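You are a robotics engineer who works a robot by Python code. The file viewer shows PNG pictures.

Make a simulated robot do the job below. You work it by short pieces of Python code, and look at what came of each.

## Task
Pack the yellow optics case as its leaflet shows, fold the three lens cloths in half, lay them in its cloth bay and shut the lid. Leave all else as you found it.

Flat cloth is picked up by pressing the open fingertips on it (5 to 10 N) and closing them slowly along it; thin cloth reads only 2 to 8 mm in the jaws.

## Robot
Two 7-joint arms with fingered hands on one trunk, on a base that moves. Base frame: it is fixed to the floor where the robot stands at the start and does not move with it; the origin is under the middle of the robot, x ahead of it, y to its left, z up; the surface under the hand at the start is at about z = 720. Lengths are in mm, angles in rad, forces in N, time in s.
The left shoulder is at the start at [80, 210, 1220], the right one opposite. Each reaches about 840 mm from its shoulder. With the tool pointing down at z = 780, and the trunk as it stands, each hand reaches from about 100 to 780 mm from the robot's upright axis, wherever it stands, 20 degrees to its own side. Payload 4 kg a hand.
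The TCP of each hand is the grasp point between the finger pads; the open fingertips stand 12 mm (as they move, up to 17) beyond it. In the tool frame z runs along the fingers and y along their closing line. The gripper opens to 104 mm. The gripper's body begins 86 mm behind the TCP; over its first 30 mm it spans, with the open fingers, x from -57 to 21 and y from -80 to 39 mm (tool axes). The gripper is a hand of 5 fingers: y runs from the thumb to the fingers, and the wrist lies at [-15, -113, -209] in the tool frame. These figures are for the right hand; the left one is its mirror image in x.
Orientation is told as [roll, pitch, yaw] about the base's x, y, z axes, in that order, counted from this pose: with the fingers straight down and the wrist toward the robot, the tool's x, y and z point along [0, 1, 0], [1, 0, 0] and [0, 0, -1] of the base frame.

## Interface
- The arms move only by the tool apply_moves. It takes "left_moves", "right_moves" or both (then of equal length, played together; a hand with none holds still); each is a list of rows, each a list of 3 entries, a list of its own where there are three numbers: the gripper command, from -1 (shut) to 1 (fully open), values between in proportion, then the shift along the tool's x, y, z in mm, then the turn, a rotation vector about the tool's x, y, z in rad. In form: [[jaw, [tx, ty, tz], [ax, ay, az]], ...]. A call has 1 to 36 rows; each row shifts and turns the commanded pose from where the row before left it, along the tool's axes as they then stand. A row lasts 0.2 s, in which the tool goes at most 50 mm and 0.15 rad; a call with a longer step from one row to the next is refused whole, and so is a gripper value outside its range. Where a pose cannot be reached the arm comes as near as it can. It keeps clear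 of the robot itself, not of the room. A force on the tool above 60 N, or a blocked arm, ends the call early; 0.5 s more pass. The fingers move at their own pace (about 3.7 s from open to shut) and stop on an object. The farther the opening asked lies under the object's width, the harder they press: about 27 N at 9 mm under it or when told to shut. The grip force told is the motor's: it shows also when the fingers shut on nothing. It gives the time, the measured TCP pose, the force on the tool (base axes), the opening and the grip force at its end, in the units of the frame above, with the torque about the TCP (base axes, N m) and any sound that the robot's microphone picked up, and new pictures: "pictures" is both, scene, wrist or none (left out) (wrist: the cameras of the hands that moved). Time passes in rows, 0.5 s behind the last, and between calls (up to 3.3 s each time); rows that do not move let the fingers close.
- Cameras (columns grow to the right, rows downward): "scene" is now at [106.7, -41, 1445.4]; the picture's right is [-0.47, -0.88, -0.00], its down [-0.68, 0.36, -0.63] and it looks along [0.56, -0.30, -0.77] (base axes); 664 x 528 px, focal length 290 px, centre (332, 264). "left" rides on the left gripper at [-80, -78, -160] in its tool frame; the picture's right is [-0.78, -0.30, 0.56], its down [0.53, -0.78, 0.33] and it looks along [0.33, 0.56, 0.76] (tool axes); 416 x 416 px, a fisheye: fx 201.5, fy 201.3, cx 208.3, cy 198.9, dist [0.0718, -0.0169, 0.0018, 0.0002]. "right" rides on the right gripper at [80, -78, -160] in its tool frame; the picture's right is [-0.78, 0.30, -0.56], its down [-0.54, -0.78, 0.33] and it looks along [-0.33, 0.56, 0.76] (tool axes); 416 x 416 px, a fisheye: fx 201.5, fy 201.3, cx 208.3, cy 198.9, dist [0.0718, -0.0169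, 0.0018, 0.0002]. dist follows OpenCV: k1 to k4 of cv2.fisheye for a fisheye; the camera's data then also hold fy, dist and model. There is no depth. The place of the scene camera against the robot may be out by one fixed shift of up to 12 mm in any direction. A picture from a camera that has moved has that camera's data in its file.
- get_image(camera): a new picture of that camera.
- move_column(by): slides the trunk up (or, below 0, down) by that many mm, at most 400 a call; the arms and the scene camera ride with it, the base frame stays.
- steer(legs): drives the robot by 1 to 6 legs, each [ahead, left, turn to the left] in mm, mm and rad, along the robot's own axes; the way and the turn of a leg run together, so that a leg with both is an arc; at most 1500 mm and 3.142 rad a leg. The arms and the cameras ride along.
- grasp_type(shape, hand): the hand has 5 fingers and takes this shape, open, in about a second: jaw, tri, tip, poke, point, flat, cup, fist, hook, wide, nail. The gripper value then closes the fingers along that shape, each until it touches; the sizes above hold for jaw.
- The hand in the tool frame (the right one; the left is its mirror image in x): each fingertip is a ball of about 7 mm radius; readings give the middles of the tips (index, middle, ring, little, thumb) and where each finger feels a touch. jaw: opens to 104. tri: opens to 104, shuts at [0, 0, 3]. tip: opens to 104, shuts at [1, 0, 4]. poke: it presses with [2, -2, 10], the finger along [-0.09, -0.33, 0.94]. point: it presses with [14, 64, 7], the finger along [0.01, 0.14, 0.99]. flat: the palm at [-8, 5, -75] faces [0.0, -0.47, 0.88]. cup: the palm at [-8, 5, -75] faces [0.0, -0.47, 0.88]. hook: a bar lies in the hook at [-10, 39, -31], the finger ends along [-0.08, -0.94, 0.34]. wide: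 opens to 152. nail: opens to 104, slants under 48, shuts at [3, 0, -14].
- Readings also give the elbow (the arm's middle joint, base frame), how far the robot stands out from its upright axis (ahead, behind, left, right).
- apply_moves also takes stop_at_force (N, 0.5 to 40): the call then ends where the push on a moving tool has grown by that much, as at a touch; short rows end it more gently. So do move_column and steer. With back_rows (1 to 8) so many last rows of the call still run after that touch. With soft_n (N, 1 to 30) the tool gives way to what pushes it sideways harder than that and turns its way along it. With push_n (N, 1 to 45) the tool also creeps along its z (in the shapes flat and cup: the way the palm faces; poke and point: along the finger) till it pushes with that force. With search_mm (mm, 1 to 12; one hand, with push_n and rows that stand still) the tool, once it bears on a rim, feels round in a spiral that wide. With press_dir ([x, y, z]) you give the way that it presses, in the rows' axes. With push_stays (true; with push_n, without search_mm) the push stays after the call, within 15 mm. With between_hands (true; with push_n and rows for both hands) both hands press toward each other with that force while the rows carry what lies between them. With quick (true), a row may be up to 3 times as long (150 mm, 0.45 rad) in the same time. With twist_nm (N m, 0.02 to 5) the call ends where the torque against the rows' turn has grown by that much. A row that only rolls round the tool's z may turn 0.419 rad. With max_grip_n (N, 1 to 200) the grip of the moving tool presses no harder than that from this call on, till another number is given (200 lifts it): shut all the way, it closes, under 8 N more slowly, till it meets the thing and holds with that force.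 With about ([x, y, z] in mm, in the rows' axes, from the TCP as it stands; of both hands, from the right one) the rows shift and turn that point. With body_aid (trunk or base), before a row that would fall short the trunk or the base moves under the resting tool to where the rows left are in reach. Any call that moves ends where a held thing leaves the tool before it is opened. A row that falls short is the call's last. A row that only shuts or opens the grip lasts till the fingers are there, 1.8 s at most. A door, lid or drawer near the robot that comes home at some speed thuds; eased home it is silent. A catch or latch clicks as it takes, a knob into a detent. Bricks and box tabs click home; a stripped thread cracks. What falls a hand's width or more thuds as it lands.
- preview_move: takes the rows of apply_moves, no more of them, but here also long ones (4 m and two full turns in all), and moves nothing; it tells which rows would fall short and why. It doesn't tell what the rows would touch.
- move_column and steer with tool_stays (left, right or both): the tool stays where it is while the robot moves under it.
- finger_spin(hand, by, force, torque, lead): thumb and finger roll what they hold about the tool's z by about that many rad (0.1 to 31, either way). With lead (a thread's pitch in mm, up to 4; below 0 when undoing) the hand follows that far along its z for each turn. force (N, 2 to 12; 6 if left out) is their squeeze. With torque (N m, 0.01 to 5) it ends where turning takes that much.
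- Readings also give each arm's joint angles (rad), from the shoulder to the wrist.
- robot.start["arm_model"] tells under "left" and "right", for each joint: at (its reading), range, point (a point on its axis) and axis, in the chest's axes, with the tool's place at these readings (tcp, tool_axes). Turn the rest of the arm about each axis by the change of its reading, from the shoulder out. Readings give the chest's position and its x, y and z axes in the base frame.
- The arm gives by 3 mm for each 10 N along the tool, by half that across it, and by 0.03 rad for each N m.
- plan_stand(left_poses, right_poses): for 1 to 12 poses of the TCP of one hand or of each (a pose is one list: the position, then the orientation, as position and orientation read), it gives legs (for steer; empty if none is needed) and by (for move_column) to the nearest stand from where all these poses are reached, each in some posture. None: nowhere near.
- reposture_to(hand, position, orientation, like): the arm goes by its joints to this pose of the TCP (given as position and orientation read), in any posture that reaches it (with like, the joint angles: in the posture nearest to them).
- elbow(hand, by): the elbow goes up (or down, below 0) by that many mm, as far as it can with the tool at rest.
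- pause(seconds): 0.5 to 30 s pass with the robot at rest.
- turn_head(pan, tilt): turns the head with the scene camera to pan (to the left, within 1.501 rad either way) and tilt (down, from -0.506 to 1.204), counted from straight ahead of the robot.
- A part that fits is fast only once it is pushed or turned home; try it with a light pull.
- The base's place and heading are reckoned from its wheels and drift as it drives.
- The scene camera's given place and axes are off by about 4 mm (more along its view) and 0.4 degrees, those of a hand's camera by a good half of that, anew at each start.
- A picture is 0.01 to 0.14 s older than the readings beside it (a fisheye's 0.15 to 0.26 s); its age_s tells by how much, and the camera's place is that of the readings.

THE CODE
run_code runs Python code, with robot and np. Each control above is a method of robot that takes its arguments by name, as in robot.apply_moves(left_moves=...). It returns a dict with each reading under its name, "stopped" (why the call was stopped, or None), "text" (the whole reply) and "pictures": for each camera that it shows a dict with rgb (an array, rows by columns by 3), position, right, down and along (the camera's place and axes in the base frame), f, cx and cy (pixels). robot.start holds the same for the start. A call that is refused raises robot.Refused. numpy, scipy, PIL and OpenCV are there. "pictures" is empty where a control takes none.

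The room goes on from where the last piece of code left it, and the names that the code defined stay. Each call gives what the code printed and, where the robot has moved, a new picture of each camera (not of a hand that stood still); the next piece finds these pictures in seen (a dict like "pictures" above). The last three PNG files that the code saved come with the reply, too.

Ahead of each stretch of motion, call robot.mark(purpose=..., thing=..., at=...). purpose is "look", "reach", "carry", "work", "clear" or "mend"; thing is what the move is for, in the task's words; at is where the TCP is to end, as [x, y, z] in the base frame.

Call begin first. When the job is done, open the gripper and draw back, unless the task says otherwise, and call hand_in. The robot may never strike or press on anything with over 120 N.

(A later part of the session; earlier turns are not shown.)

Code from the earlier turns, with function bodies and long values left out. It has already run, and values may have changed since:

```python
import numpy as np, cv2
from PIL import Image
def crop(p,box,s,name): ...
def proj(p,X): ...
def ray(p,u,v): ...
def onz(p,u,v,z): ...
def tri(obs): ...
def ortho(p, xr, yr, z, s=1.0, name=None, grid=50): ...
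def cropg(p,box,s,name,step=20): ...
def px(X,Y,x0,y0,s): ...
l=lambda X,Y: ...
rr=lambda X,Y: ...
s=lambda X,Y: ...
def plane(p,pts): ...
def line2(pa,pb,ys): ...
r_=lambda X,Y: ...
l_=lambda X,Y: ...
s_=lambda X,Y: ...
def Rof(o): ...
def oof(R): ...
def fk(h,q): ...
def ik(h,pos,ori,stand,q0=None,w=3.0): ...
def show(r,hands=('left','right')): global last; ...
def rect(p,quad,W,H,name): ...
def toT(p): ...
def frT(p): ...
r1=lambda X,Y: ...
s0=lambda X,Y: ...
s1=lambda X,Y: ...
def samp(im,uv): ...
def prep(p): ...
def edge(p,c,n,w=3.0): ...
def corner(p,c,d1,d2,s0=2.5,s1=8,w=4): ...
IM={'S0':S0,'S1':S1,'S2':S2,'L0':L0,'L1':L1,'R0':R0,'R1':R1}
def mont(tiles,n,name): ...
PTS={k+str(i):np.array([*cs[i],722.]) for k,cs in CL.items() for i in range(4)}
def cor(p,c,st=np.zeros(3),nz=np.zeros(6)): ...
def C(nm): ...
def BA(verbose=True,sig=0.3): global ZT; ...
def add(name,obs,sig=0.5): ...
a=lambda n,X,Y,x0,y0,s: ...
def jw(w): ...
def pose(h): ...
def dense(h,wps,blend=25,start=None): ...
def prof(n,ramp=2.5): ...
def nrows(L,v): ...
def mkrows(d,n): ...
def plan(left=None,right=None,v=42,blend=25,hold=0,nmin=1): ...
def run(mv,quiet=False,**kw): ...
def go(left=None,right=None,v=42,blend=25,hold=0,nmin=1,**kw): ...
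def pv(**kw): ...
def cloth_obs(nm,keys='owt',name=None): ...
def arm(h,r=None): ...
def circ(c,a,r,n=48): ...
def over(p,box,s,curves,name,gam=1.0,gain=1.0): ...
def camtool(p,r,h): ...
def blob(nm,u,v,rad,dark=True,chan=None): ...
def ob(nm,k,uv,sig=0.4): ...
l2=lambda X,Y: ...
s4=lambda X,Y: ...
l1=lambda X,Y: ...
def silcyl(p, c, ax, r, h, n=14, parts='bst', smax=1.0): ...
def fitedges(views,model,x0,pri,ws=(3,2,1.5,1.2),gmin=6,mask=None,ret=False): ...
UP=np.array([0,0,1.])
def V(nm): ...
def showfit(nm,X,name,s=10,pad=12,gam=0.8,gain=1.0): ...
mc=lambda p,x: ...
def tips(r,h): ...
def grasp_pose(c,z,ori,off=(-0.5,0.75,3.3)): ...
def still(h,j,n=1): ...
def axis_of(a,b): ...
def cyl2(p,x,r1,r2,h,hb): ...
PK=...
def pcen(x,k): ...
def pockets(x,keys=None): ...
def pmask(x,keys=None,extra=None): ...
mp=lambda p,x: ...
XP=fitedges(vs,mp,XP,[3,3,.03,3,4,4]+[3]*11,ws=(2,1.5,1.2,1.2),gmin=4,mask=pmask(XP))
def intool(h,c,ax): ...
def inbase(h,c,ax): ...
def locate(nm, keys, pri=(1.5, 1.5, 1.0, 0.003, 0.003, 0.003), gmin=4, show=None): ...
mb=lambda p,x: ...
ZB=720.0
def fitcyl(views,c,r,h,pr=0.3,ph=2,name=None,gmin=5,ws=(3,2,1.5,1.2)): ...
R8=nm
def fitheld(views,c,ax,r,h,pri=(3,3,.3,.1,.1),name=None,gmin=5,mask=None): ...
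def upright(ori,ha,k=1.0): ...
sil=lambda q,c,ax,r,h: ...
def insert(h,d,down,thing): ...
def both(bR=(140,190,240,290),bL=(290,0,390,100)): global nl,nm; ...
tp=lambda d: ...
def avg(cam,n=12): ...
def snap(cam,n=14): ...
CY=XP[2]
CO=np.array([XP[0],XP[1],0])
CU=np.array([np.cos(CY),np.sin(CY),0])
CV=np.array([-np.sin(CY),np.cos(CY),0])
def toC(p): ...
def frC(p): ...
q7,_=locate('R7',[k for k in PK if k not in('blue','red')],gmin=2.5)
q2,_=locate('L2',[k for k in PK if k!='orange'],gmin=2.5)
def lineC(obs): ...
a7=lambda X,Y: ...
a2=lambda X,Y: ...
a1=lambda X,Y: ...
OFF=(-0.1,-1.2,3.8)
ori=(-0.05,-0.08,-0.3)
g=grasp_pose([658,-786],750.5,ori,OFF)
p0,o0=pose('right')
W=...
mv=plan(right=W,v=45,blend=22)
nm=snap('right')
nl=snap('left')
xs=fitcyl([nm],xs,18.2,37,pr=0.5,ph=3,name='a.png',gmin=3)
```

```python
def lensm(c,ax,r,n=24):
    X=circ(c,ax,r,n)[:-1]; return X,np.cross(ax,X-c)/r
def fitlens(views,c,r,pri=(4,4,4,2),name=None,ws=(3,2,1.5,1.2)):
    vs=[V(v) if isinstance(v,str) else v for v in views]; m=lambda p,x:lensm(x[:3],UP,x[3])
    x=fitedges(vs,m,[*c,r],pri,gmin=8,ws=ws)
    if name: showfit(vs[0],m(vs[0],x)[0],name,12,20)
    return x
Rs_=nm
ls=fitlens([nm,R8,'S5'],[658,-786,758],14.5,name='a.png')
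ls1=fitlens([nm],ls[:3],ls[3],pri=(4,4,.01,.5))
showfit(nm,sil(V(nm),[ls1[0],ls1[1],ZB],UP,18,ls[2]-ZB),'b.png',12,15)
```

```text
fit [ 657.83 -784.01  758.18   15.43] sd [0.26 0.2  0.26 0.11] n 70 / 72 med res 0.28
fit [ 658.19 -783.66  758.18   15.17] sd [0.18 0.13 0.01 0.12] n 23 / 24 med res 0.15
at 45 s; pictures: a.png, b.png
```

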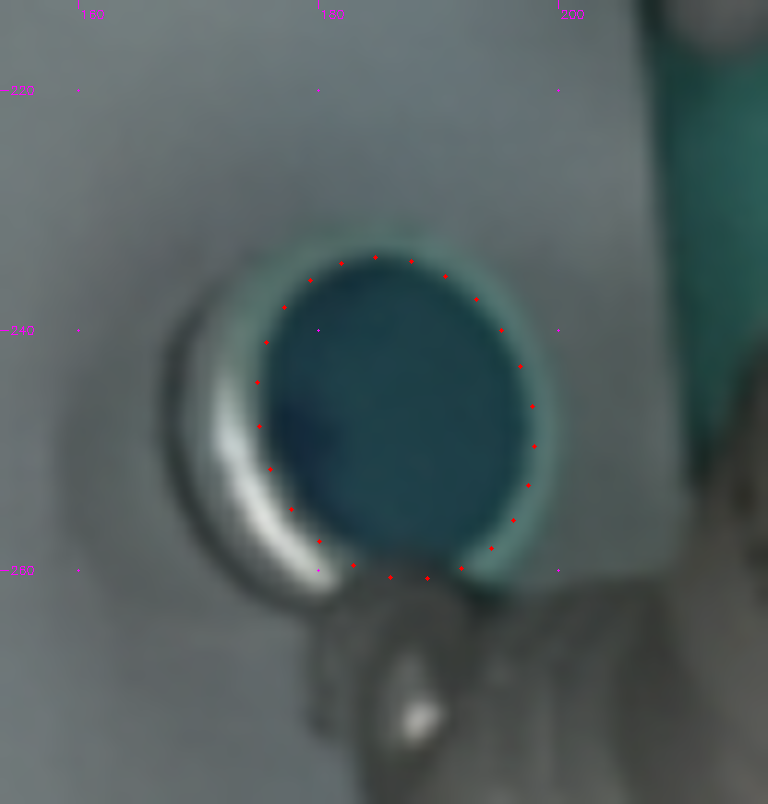

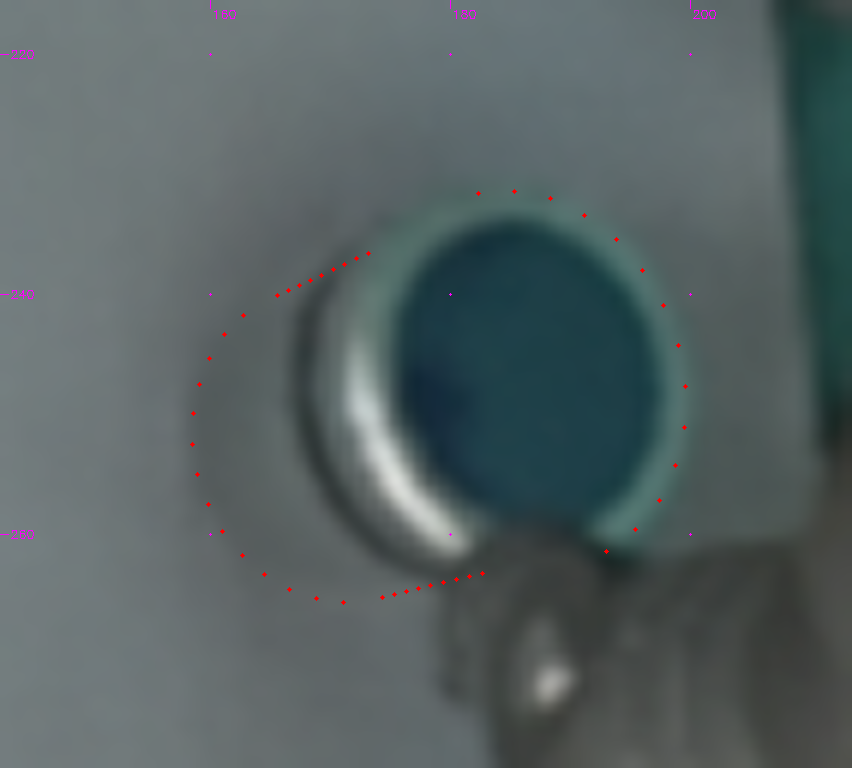

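```python
g=grasp_pose(ls1,750.5,ori,OFF); print(g)
robot.mark(purpose="reach", thing="silver optics part", at=g.tolist())
r=go(right=[(g+[0,1,22],ori,jw(52)),(g,ori,jw(50))],v=16,blend=10)
nm=snap('right'); ls2=fitlens([nm],ls1[:3],15.1,pri=(4,4,.01,.5))
print('in tool',intool('right',[ls2[0],ls2[1],750.5],UP))
showfit(nm,sil(V(nm),[ls2[0],ls2[1],ZB],UP,18,38),'a.png',10,25)
```

```text
[ 659.13 -783.65  754.37]
t 46.2 stopped: None
  right [ 658.9 -784.3  754.4] [-0.052, -0.077, -0.304] F [-1.0, 0.0, 0.8] w 51.2 gf 0.0 elb [370.0, -496.0, 955.0]
  >> ["right joints allow a turn about the tool's z of: [2.094, -0.873]"]
fit [ 656.45 -784.17  758.18   15.67] sd [0.13 0.16 0.01 0.1 ] n 24 / 24 med res 0.31
in tool (array([-0.41, -2.67,  3.73]), array([-0.05,  0.08, -1.  ]))
at 46 s; pictures: scene, right, a.png
```

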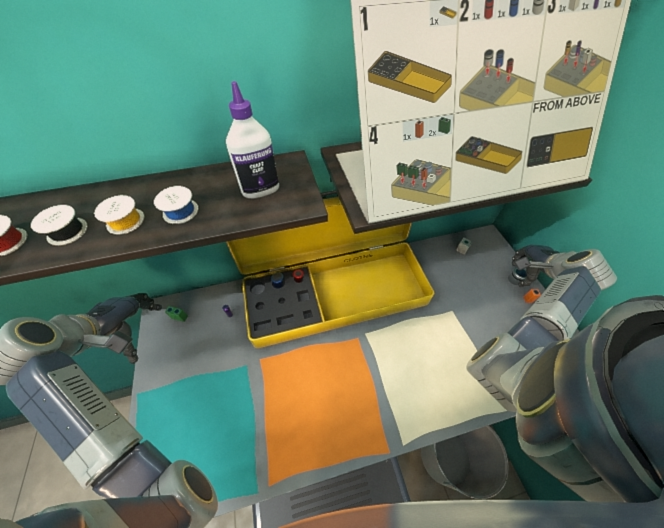

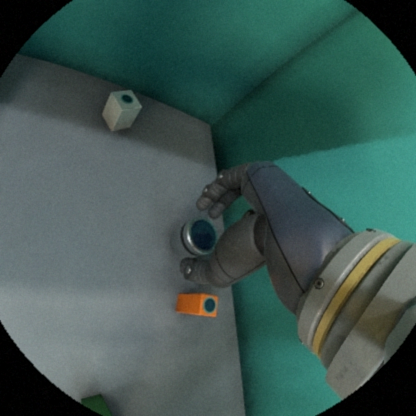

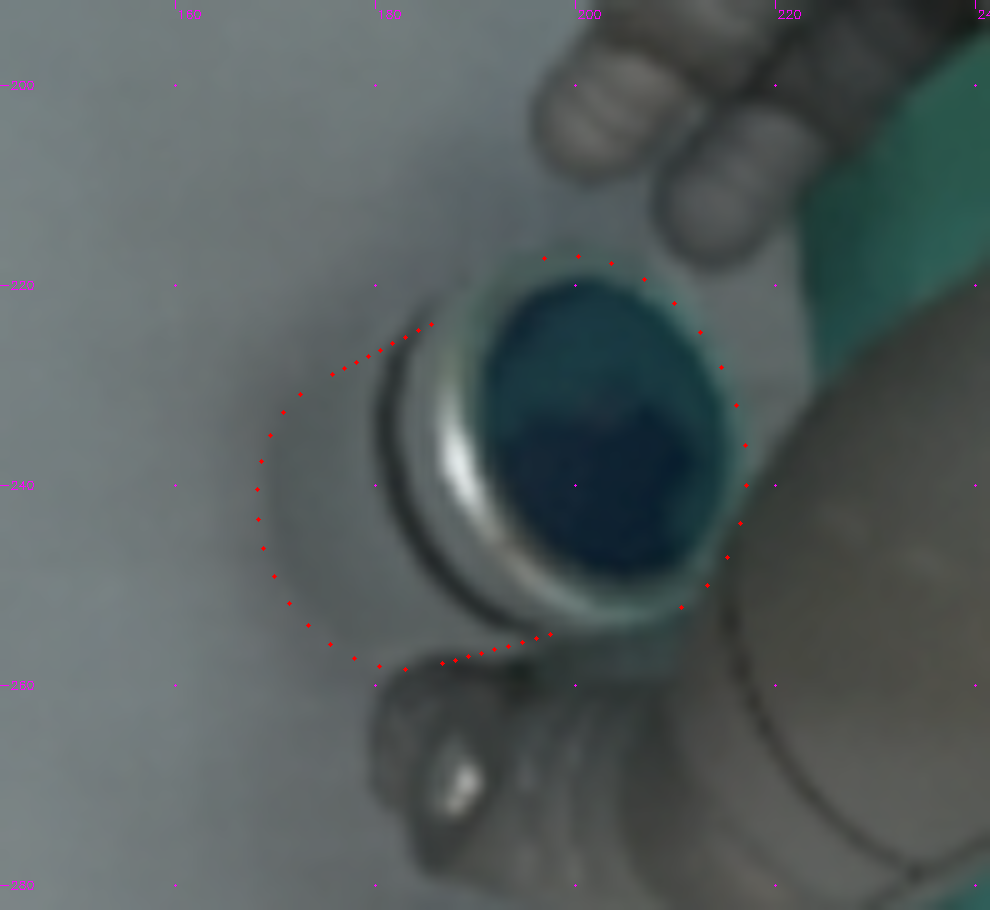

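```python
r=run({'right_moves':[[jw(47),[0,-0.8,0],[0,0,0]]]+[[-1,[0,0,0],[0,0,0]]]*3},max_grip_n=12); print(r['right_fingertips'])
nm=snap('right')
def silv(p,x,r=18,h=38,rl=15.2):
    ax=axis_of(x[3],x[4]); c=np.array(x[:3]); A,TA=silcyl(p,c,ax,r-1.1,0.6*h,parts='b'); B,TB=lensm(c+ax*h,ax,rl)
    return np.vstack([A,B]),np.vstack([TA,TB])
x=fitedges([V(nm)],silv,[ls2[0],ls2[1],ZB,0,0],[2,2,.3,.04,.04],gmin=2.5,ws=(2.2,1.5,1.2)); print((x[3:]*1000).round())
showfit(nm,silv(V(nm),x)[0],'a.png',12,15,0.8,1.2)
hc,ha=intool('right',x[:3],axis_of(x[3],x[4])); print(hc,ha)
```

```text
t 48.6 stopped: None
  right [ 658.  -783.5  755. ] [-0.054, -0.077, -0.304] F [-0.1, -0.2, 0.6] w 29.8 gf 8.2 elb [369.0, -495.0, 955.0]
  >> ["right joints allow a turn about the tool's z of: [2.094, -0.873]"]
[[8.3, 20.1, 4.4], [-9.2, 22.0, 4.4], [-23.1, -6.7, -62.7], [-35.2, -7.7, -68.7], [-0.8, -25.3, 3.4]]
fit [ 658.27 -783.98  720.27   -0.05    0.  ] sd [0.34 0.31 0.42 0.01 0.01] n 36 / 38 med res 0.28
[-54.   5.]
[ 1.49 -2.27 34.63] [-0.07  0.02 -1.  ]
at 49 s; pictures: scene, right, a.png
```

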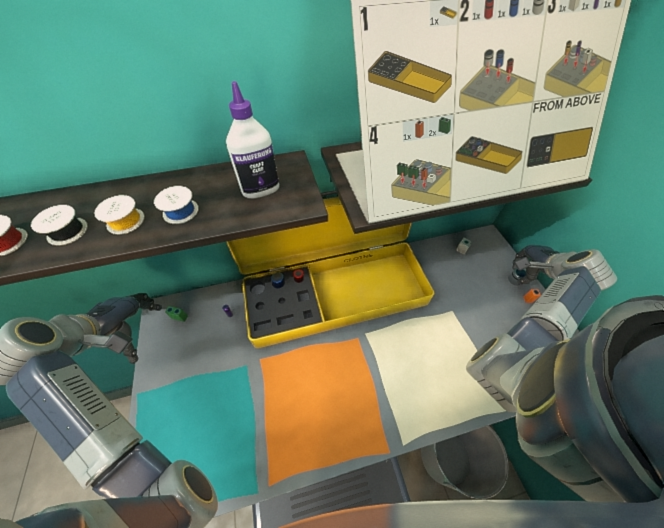

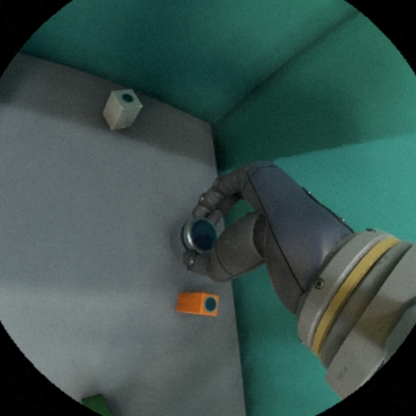

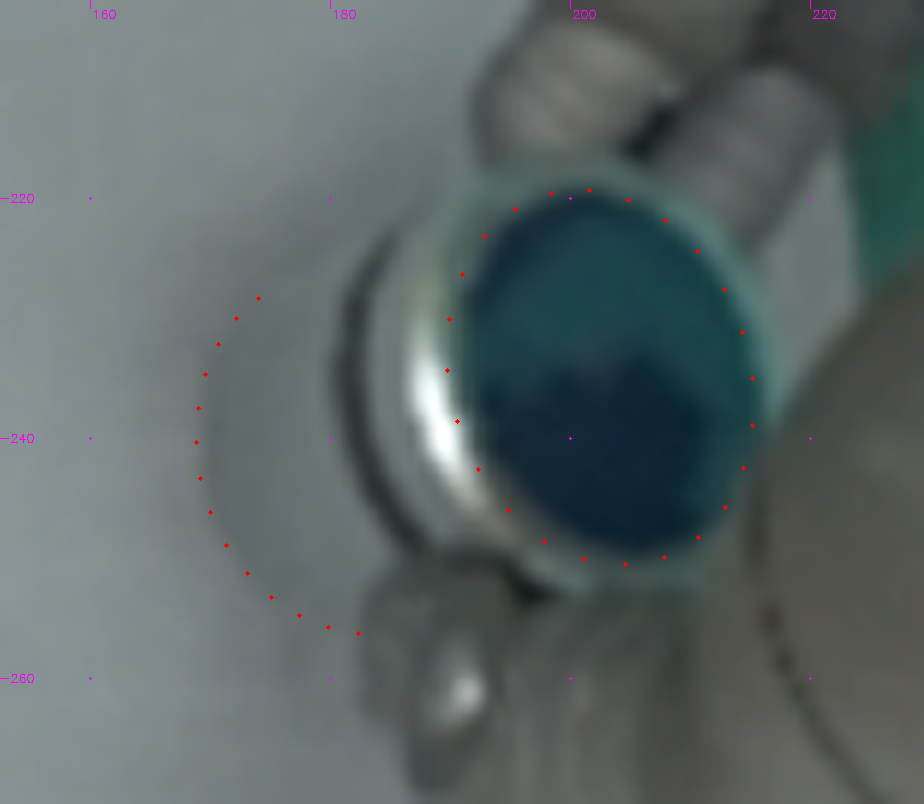

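```python
ha=np.array([-0.055,0.055,-1]); ha/=np.linalg.norm(ha); hc=np.array([1.4,-3.0,34.8])
ori2=upright((-0.05,-0.08,0.28),ha,0.7); pk=pcen(XP,'silver')[0]; BIAS=np.array([1.2,-1.0,0])
t=pk+[0,0,9]-Rof(ori2)@hc+BIAS; print(t,ori2.round(3).tolist())
p0,o0=pose('right')
W=[(p0+[0,6,58],o0),((635,-640,823),(-0.05,-0.08,-0.2)),(frC([-15,-100,823]),(-0.05,-0.08,0.2)),(frC([-5,48,820]),ori2),(t,ori2)]
mv=plan(right=W,v=45,blend=36); print(len(mv['right_moves']),robot.preview_move(**mv)['text'])
robot.mark(purpose="carry", thing="silver optics part", at=(t-[0,0,26]).tolist())
r=run(mv); print(arm('right')[0][5])
nm=snap('right'); nl=snap('left')
free=[k for k in PK if k not in('blue','red','silver')]
qR,fR=locate(nm,free,gmin=2.5); qL,fL=locate(nl,[k for k in free if k!='orange'],gmin=2.5)
c0,a0=inbase('right',hc,ha); print('told',c0-pk); c0=fR(c0); print('predicted',c0-pk,a0)
showfit(qR,np.vstack([sil(qR,c0,a0,18,38),pockets(XP,['silver'])[0]]),'a.png',14,10,0.6,1.6)
showfit(qL,np.vstack([sil(qL,c0,a0,18,38),pockets(XP,['silver'])[0]]),'b.png',14,10,0.6,1.6)
```

```text
[698.18 -55.51 812.33] [-0.053, -0.062, 0.28]
21 every row is in reach
right fingertips at the last pose, as now bent (base frame): [[714.0, -43.0, 810.0], [720.0, -59.0, 811.0], [691.0, -79.0, 876.0], [694.0, -90.0, 883.0], [672.0, -63.0, 808.0]]
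t 53.9 stopped: None
  right [695.8 -55.8 812.7] [-0.051, -0.065, 0.286] F [-0.5, 0.3, -0.9] w 30.1 gf 12.3 elb [416.0, -348.0, 961.0]
  >> ["right joints allow a turn about the tool's z of: [1.396, -1.92]"]
[ 573.97  -95.05 1015.65]
fit [ 0.22 -2.13 -0.06  0.    0.   -0.  ] sd [0.8  0.39 0.67 0.   0.   0.  ] n 43 / 120 med res 0.10
fit [ 2.4  -0.24  0.01  0.   -0.   -0.  ] sd [0.8  0.68 0.77 0.   0.   0.  ] n 58 / 100 med res 0.06
told [-1.12 -1.19  9.36]
predicted [-0.63  0.95  9.83] [-0.01 -0.01  1.  ]
at 54 s; pictures: scene, right, a.png, b.png
```

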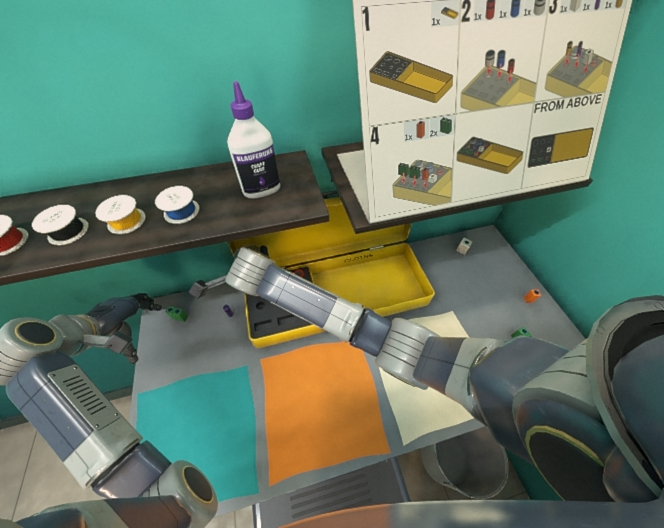

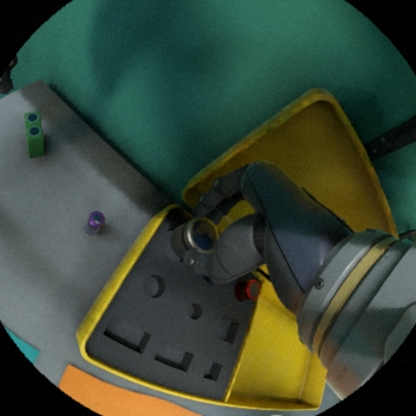

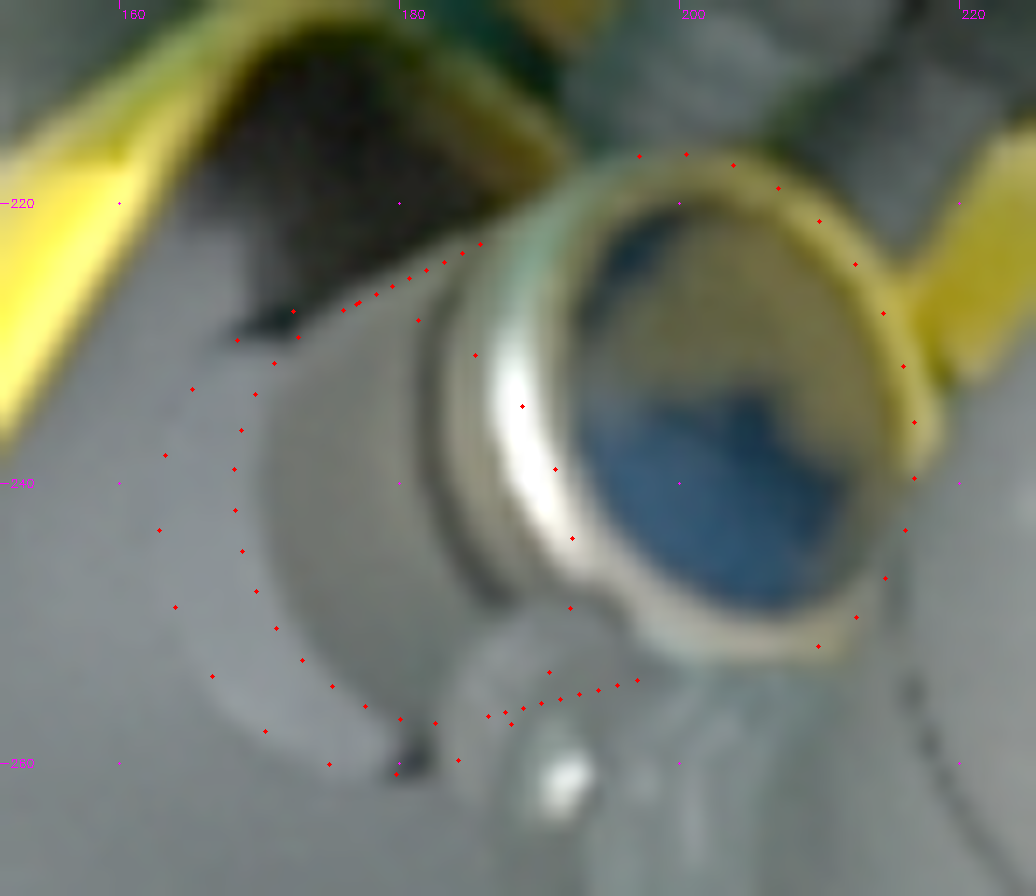

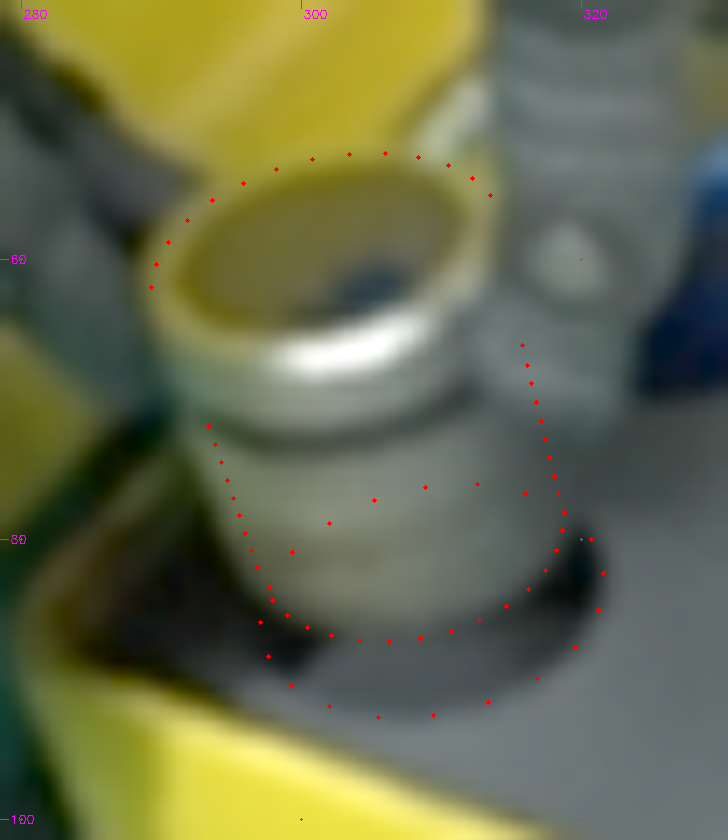

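```python
def foot(views,c0,a0,r,hb,gmin=2.5,pz=0.6):
    m=lambda p,x:silcyl(p,np.array(x[:3]),axis_of(x[3],x[4]),x[5],hb,parts='bs')
    x=fitedges(views,m,[*c0,a0[0]/a0[2],a0[1]/a0[2],r],[3,3,pz,.04,.04,.2],gmin=gmin,ws=(2.5,1.5,1.2)); return x
x=foot([qR],c0,a0,17.0,22); print(x[:3]-pk)
x=foot([qR,qL],c0,a0,17.0,22); print(x[:3]-pk,x[3:5]*1000)
```

```text
fit [698.33 -56.43 778.34   0.01  -0.01  18.82] sd [0.57 0.32 0.61 0.04 0.02 0.14] n 28 / 32 med res 0.20
[ 2.01 -1.25  9.95]
fit [698.61 -57.09 779.02   0.    -0.01  19.53] sd [0.35 0.28 0.55 0.03 0.02 0.13] n 54 / 64 med res 0.16
[ 2.29 -1.91 10.63] [ 2.56 -9.33]
at 54 s; pictures: none, as the robot has not moved
```

```python
u=proj(qR,c0); print(onz(qR,u[0]+1.7,u[1]-0.3,c0[2])-pk)
r=insert('right',(-0.4,1.0),29,'silver optics part'); both(bL=(270,20,370,120))
```

```text
[ 1.2  -0.4   9.83]
t 55.4 stopped: stopped in row 5 (right hand): the force on the tool changed by as much as was asked; the commanded pose now lies on the row's line, as far along as the tool got
  right [696.1 -54.9 803.9] [-0.052, -0.065, 0.286] F [-0.1, -0.8, -1.0] w 29.5 gf 12.1 elb [415.0, -347.0, 961.0]
  >> ["right joints allow a turn about the tool's z of: [1.396, -1.92]", "stopped in row 5 (right hand): the force on the tool changed by as much as was asked; the commanded pose now lies on the row's line, as far along as the tool got"]
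went [ 0.3  0.9 -8.8]
at 55 s; pictures: scene, right, a.png
```

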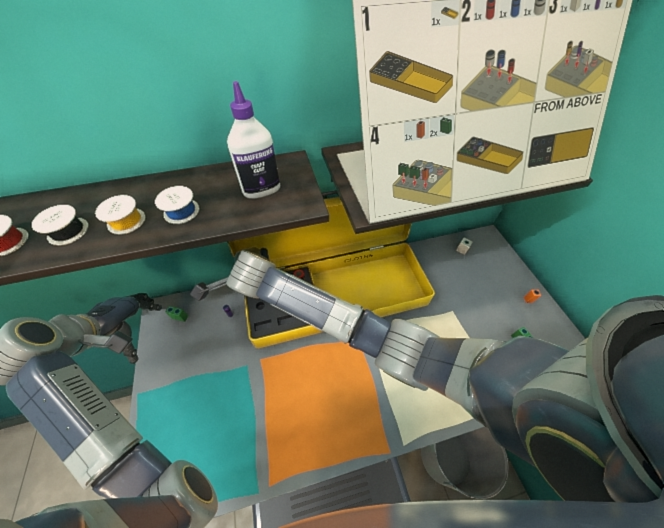

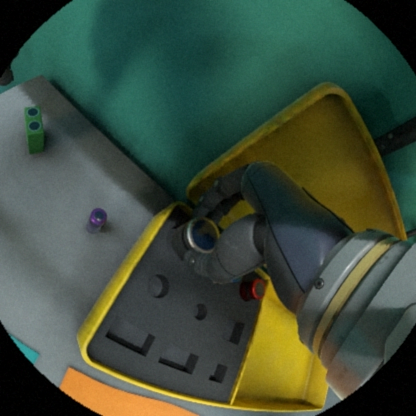

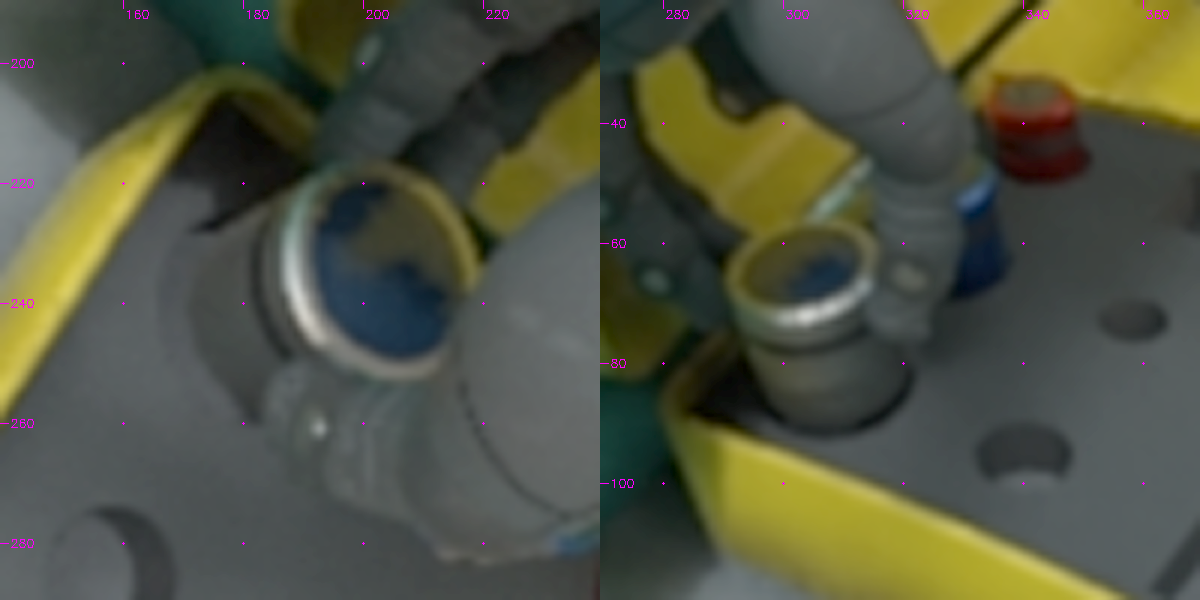

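```python
qR,fR=locate(nm,free,gmin=2.5); qL,fL=locate(nl,[k for k in free if k!='orange'],gmin=2.5)
def stretch(p,box,s,curves,name,lo,hi):
    q=dict(p); q['rgb']=np.clip((p['rgb'].astype(float)-lo)/(hi-lo)*255,0,255).astype(np.uint8); return over(q,box,s,curves,name)
ring=list(circ(pk,UP,17.0,20))+list(circ(pk,UP,19.5,20))
stretch(qR,(160,215,210,270),18,ring,'a.png',10,75)
stretch(qL,(285,62,330,100),20,ring,'b.png',5,70)
```

```text
fit [ 0.31 -1.58  0.18  0.    0.   -0.  ] sd [0.7  0.35 0.67 0.   0.   0.  ] n 42 / 120 med res 0.09
fit [ 2.71 -0.18  0.14  0.   -0.   -0.  ] sd [0.82 0.67 0.78 0.   0.   0.  ] n 58 / 100 med res 0.06
at 55 s; pictures: a.png, b.png
```

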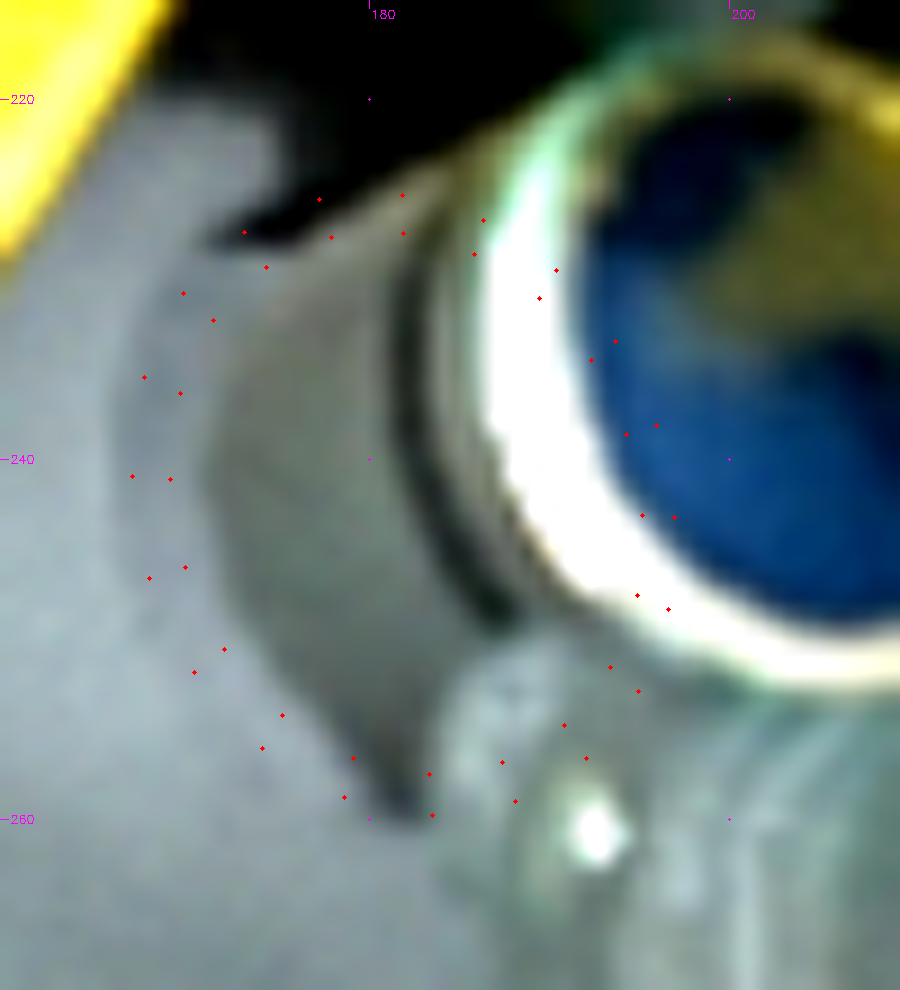

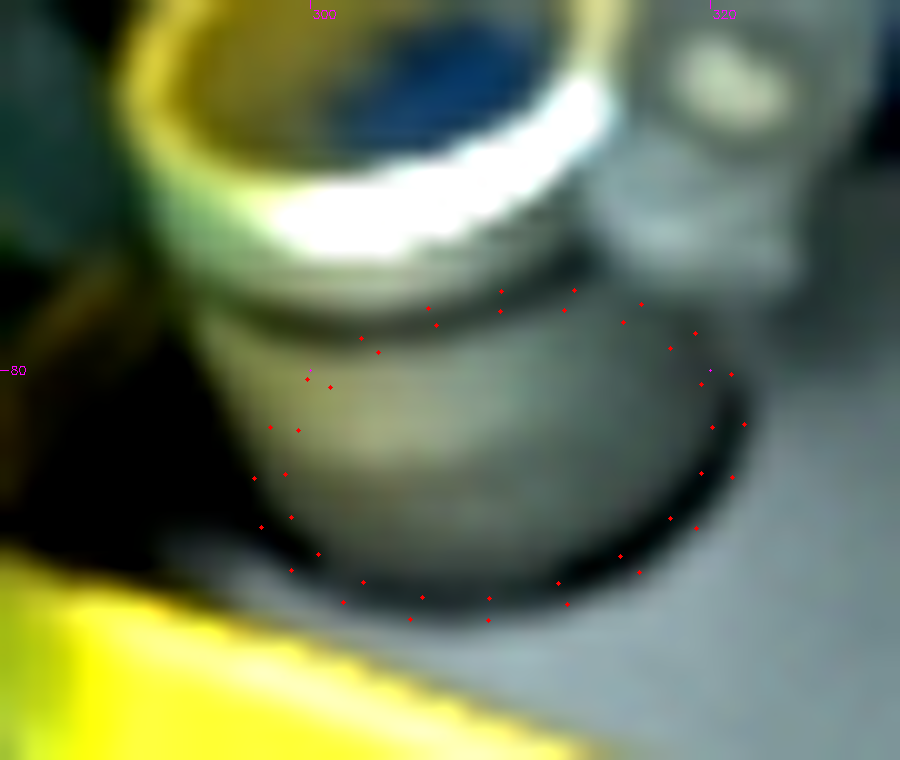

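```python
p0,o0=pose('right')
robot.mark(purpose="mend", thing="silver optics part", at=(p0+[-2.2,0.8,-17]).tolist())
r=go(right=[(p0+[-1.2,0.4,0.8],o0),(p0+[-2.3,0.8,0],o0),(p0+[-2.3,0.8,-20],o0)],v=5,blend=0,stop_at_force=5)
print('went',pose('right')[0]-p0); both(bL=(270,20,370,120))
```

```text
t 56.8 stopped: stopped in row 4 (right hand): the force on the tool changed by as much as was asked; the commanded pose now lies on the row's line, as far along as the tool got
  right [694.1 -54.2 801.8] [-0.052, -0.065, 0.286] F [-0.6, -0.5, -0.4] w 30.1 gf 12.0 elb [413.0, -347.0, 960.0]
  >> ["right joints allow a turn about the tool's z of: [1.396, -1.92]", "stopped in row 4 (right hand): the force on the tool changed by as much as was asked; the commanded pose now lies on the row's line, as far along as the tool got"]
went [-2.   0.7 -2.1]
at 57 s; pictures: scene, a.png
```

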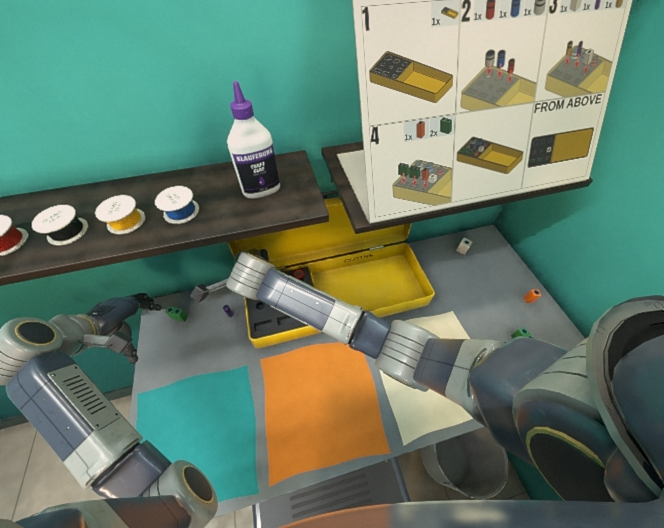

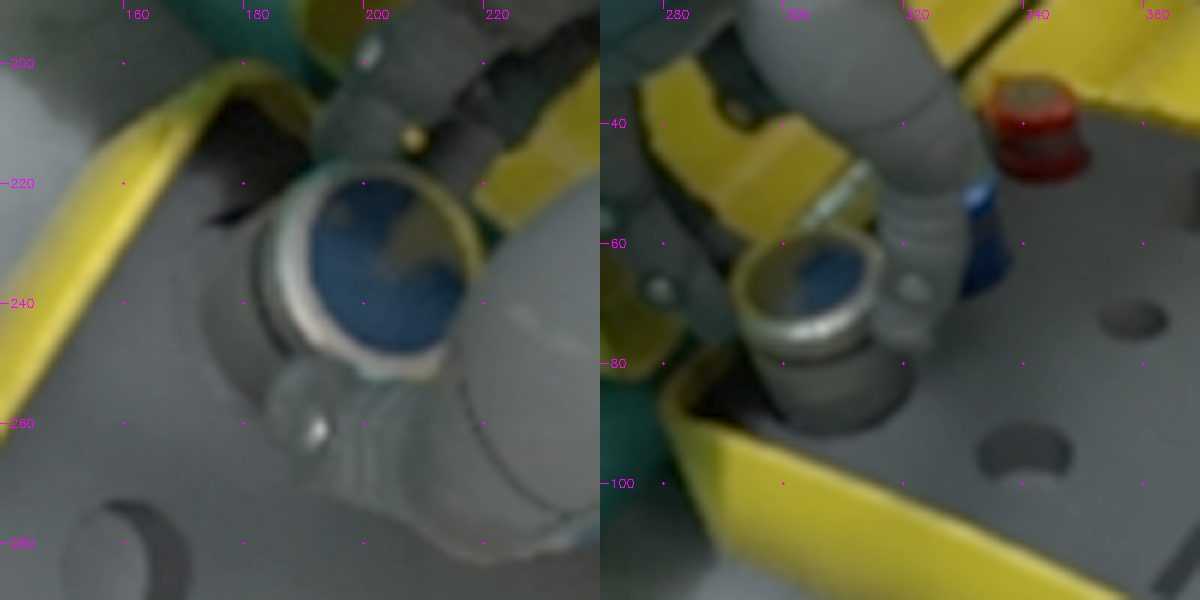

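```python
qR,fR=locate(nm,free,gmin=2.5); qL,fL=locate(nl,[k for k in free if k!='orange'],gmin=2.5)
stretch(qR,(160,205,225,270),15,ring,'a.png',10,85)
stretch(qL,(282,50,330,100),20,ring,'b.png',5,80)
m=lambda p,x:lensm(np.array(x[:3]),axis_of(x[3],x[4]),x[5])
x=fitedges([qR,qL],m,[*(pk+[0,1,36]),0,0.1,15],[3,3,3,.1,.1,.3],gmin=5); print(x[:3]-pk,x[3:5]*1000)
print('foot',x[:3]-38*axis_of(x[3],x[4])-pk)
A=showfit(qR,m(qR,x)[0],None,10,10,0.6,1.4);B=showfit(qL,m(qL,x)[0],None,10,10,0.6,1.4)
def hs(ims,name):
    H=max(i.shape[0] for i in ims); Image.fromarray(np.hstack([np.pad(i,((0,H-i.shape[0]),(0,4),(0,0))) for i in ims])).save(name)
hs([A,B],'c.png')
```

```text
fit [ 0.39 -1.5   0.06  0.    0.   -0.  ] sd [0.66 0.35 0.67 0.   0.   0.  ] n 42 / 120 med res 0.08
fit [ 1.99 -0.55  0.43  0.   -0.   -0.  ] sd [0.87 0.71 0.87 0.   0.   0.  ] n 56 / 100 med res 0.09
fit [695.59 -54.46 805.06  -0.08   0.13  14.98] sd [0.32 0.21 0.37 0.01 0.01 0.1 ] n 48 / 48 med res 0.13
[-0.73  0.72 36.67] [-76.15 129.16]
foot [ 2.13 -4.13 -0.91]
at 57 s; pictures: a.png, b.png, c.png
```

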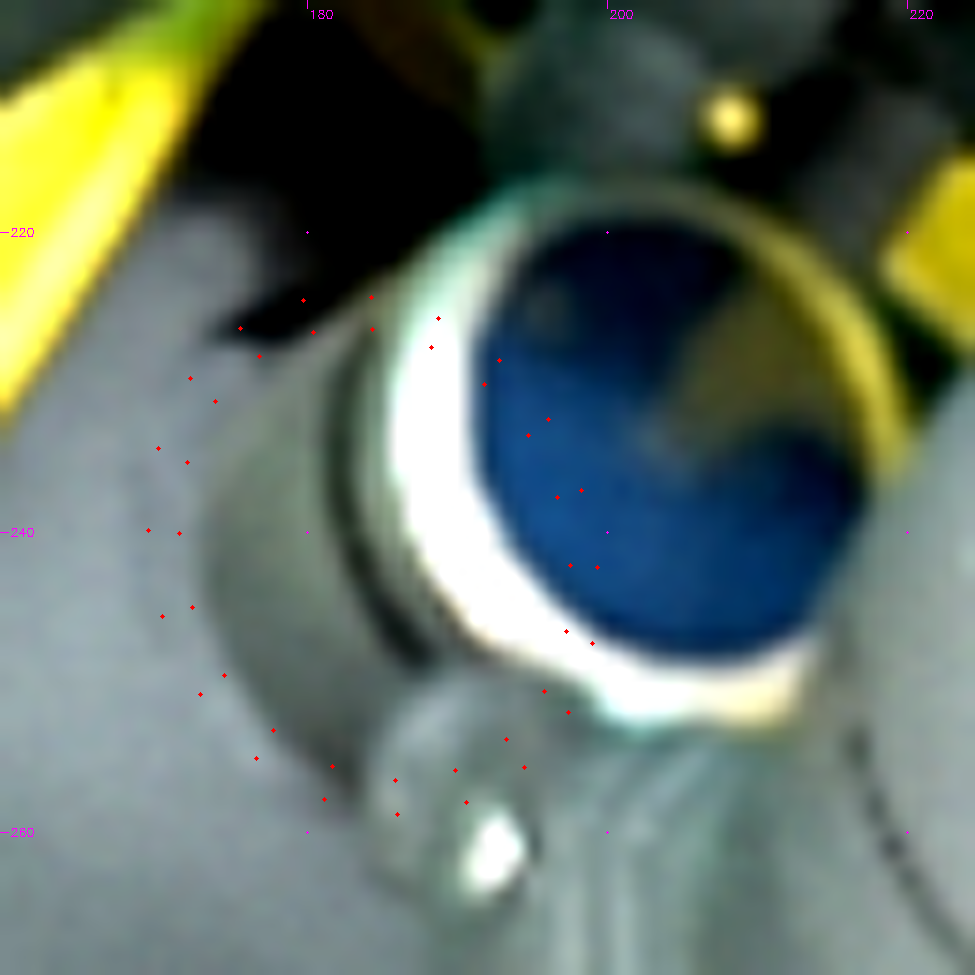

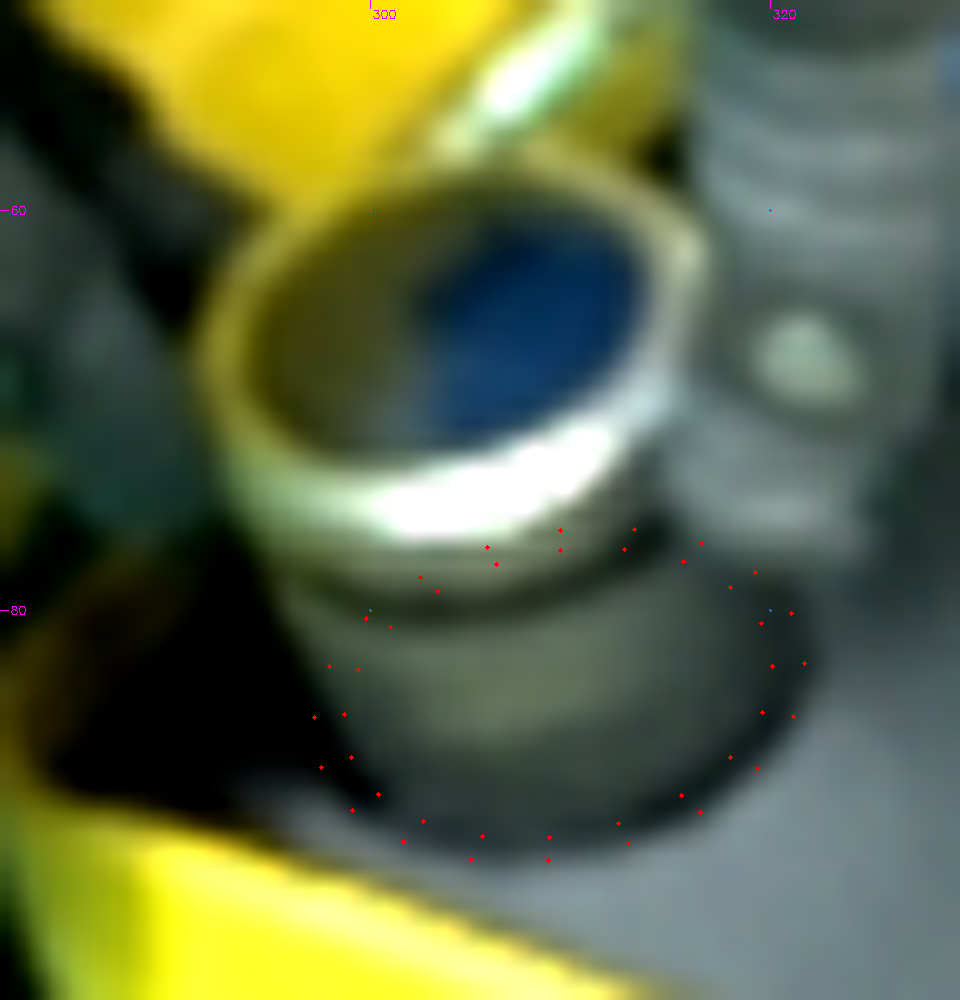

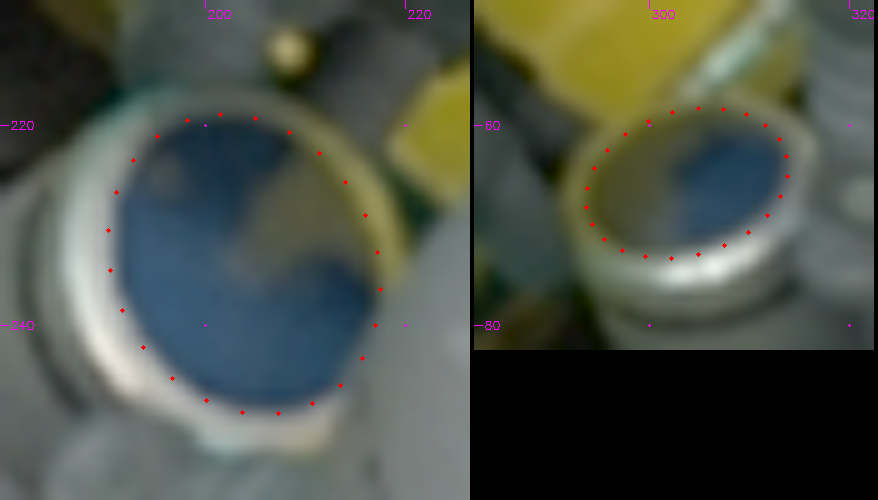

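```python
ax=axis_of(-0.066,0.115); c=pk+[2.3,-3.6,-1.0]
c_t=c+(np.array(inbase('right',hc,ha)[0])-fR(inbase('right',hc,ha)[0]))
hc,ha=intool('right',c_t,ax); print(hc,ha)
p0,o0=pose('right'); o1=upright(o0,ha,1.0); f0=p0+Rof(o0)@hc
tp=lambda d,o:f0+np.array(d)-Rof(o)@hc
robot.mark(purpose="mend", thing="silver optics part", at=tp([-2.3,3.6,-16],o1).tolist())
r=go(right=[(tp([0,0,4.5],o0),o0),(tp([-2.3,3.6,3.2],o1),o1)],v=12,blend=0)
nm=snap('right'); nl=snap('left')
qR,fR=locate(nm,free,gmin=2.5); qL,fL=locate(nl,[k for k in free if k!='orange'],gmin=2.5)
x=fitedges([qR,qL],m,[*(pk+[0,0,40]),0,0,15],[3,3,3,.1,.1,.3],gmin=5); print(x[:3]-pk,x[3:5]*1000)
print('foot',x[:3]-38*axis_of(x[3],x[4])-pk)
ring=list(circ(pk+[0,0,2.2],UP,17.3,20))+list(circ(pk,UP,19.5,20))
stretch(qR,(160,205,225,270),15,ring,'a.png',10,85)
stretch(qL,(282,50,330,100),20,ring,'b.png',5,80)
```

```text
[-5.28  0.29 35.03] [ 0.08  0.03 -1.  ]
t 58.7 stopped: None
  right [694.  -54.9 805.9] [0.073, -0.028, 0.274] F [0.9, -0.2, -1.7] w 30.2 gf 11.8 elb [409.0, -355.0, 956.0]
  >> ["right joints allow a turn about the tool's z of: [1.571, -1.92]"]
fit [ 0.28 -1.36  0.09  0.    0.   -0.  ] sd [0.57 0.39 0.46 0.   0.   0.  ] n 47 / 120 med res 0.06
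fit [ 1.71 -0.4  -0.03  0.   -0.   -0.  ] sd [0.89 0.7  0.8  0.   0.   0.  ] n 56 / 100 med res 0.07
fit [696.22 -54.26 808.9    0.02  -0.06  16.65] sd [0.29 0.2  0.35 0.02 0.01 0.14] n 42 / 48 med res 0.25
[-0.1   0.92 40.51] [ 17.57 -59.73]
foot [-0.77  3.19  2.59]
at 59 s; pictures: scene, right, a.png, b.png
```

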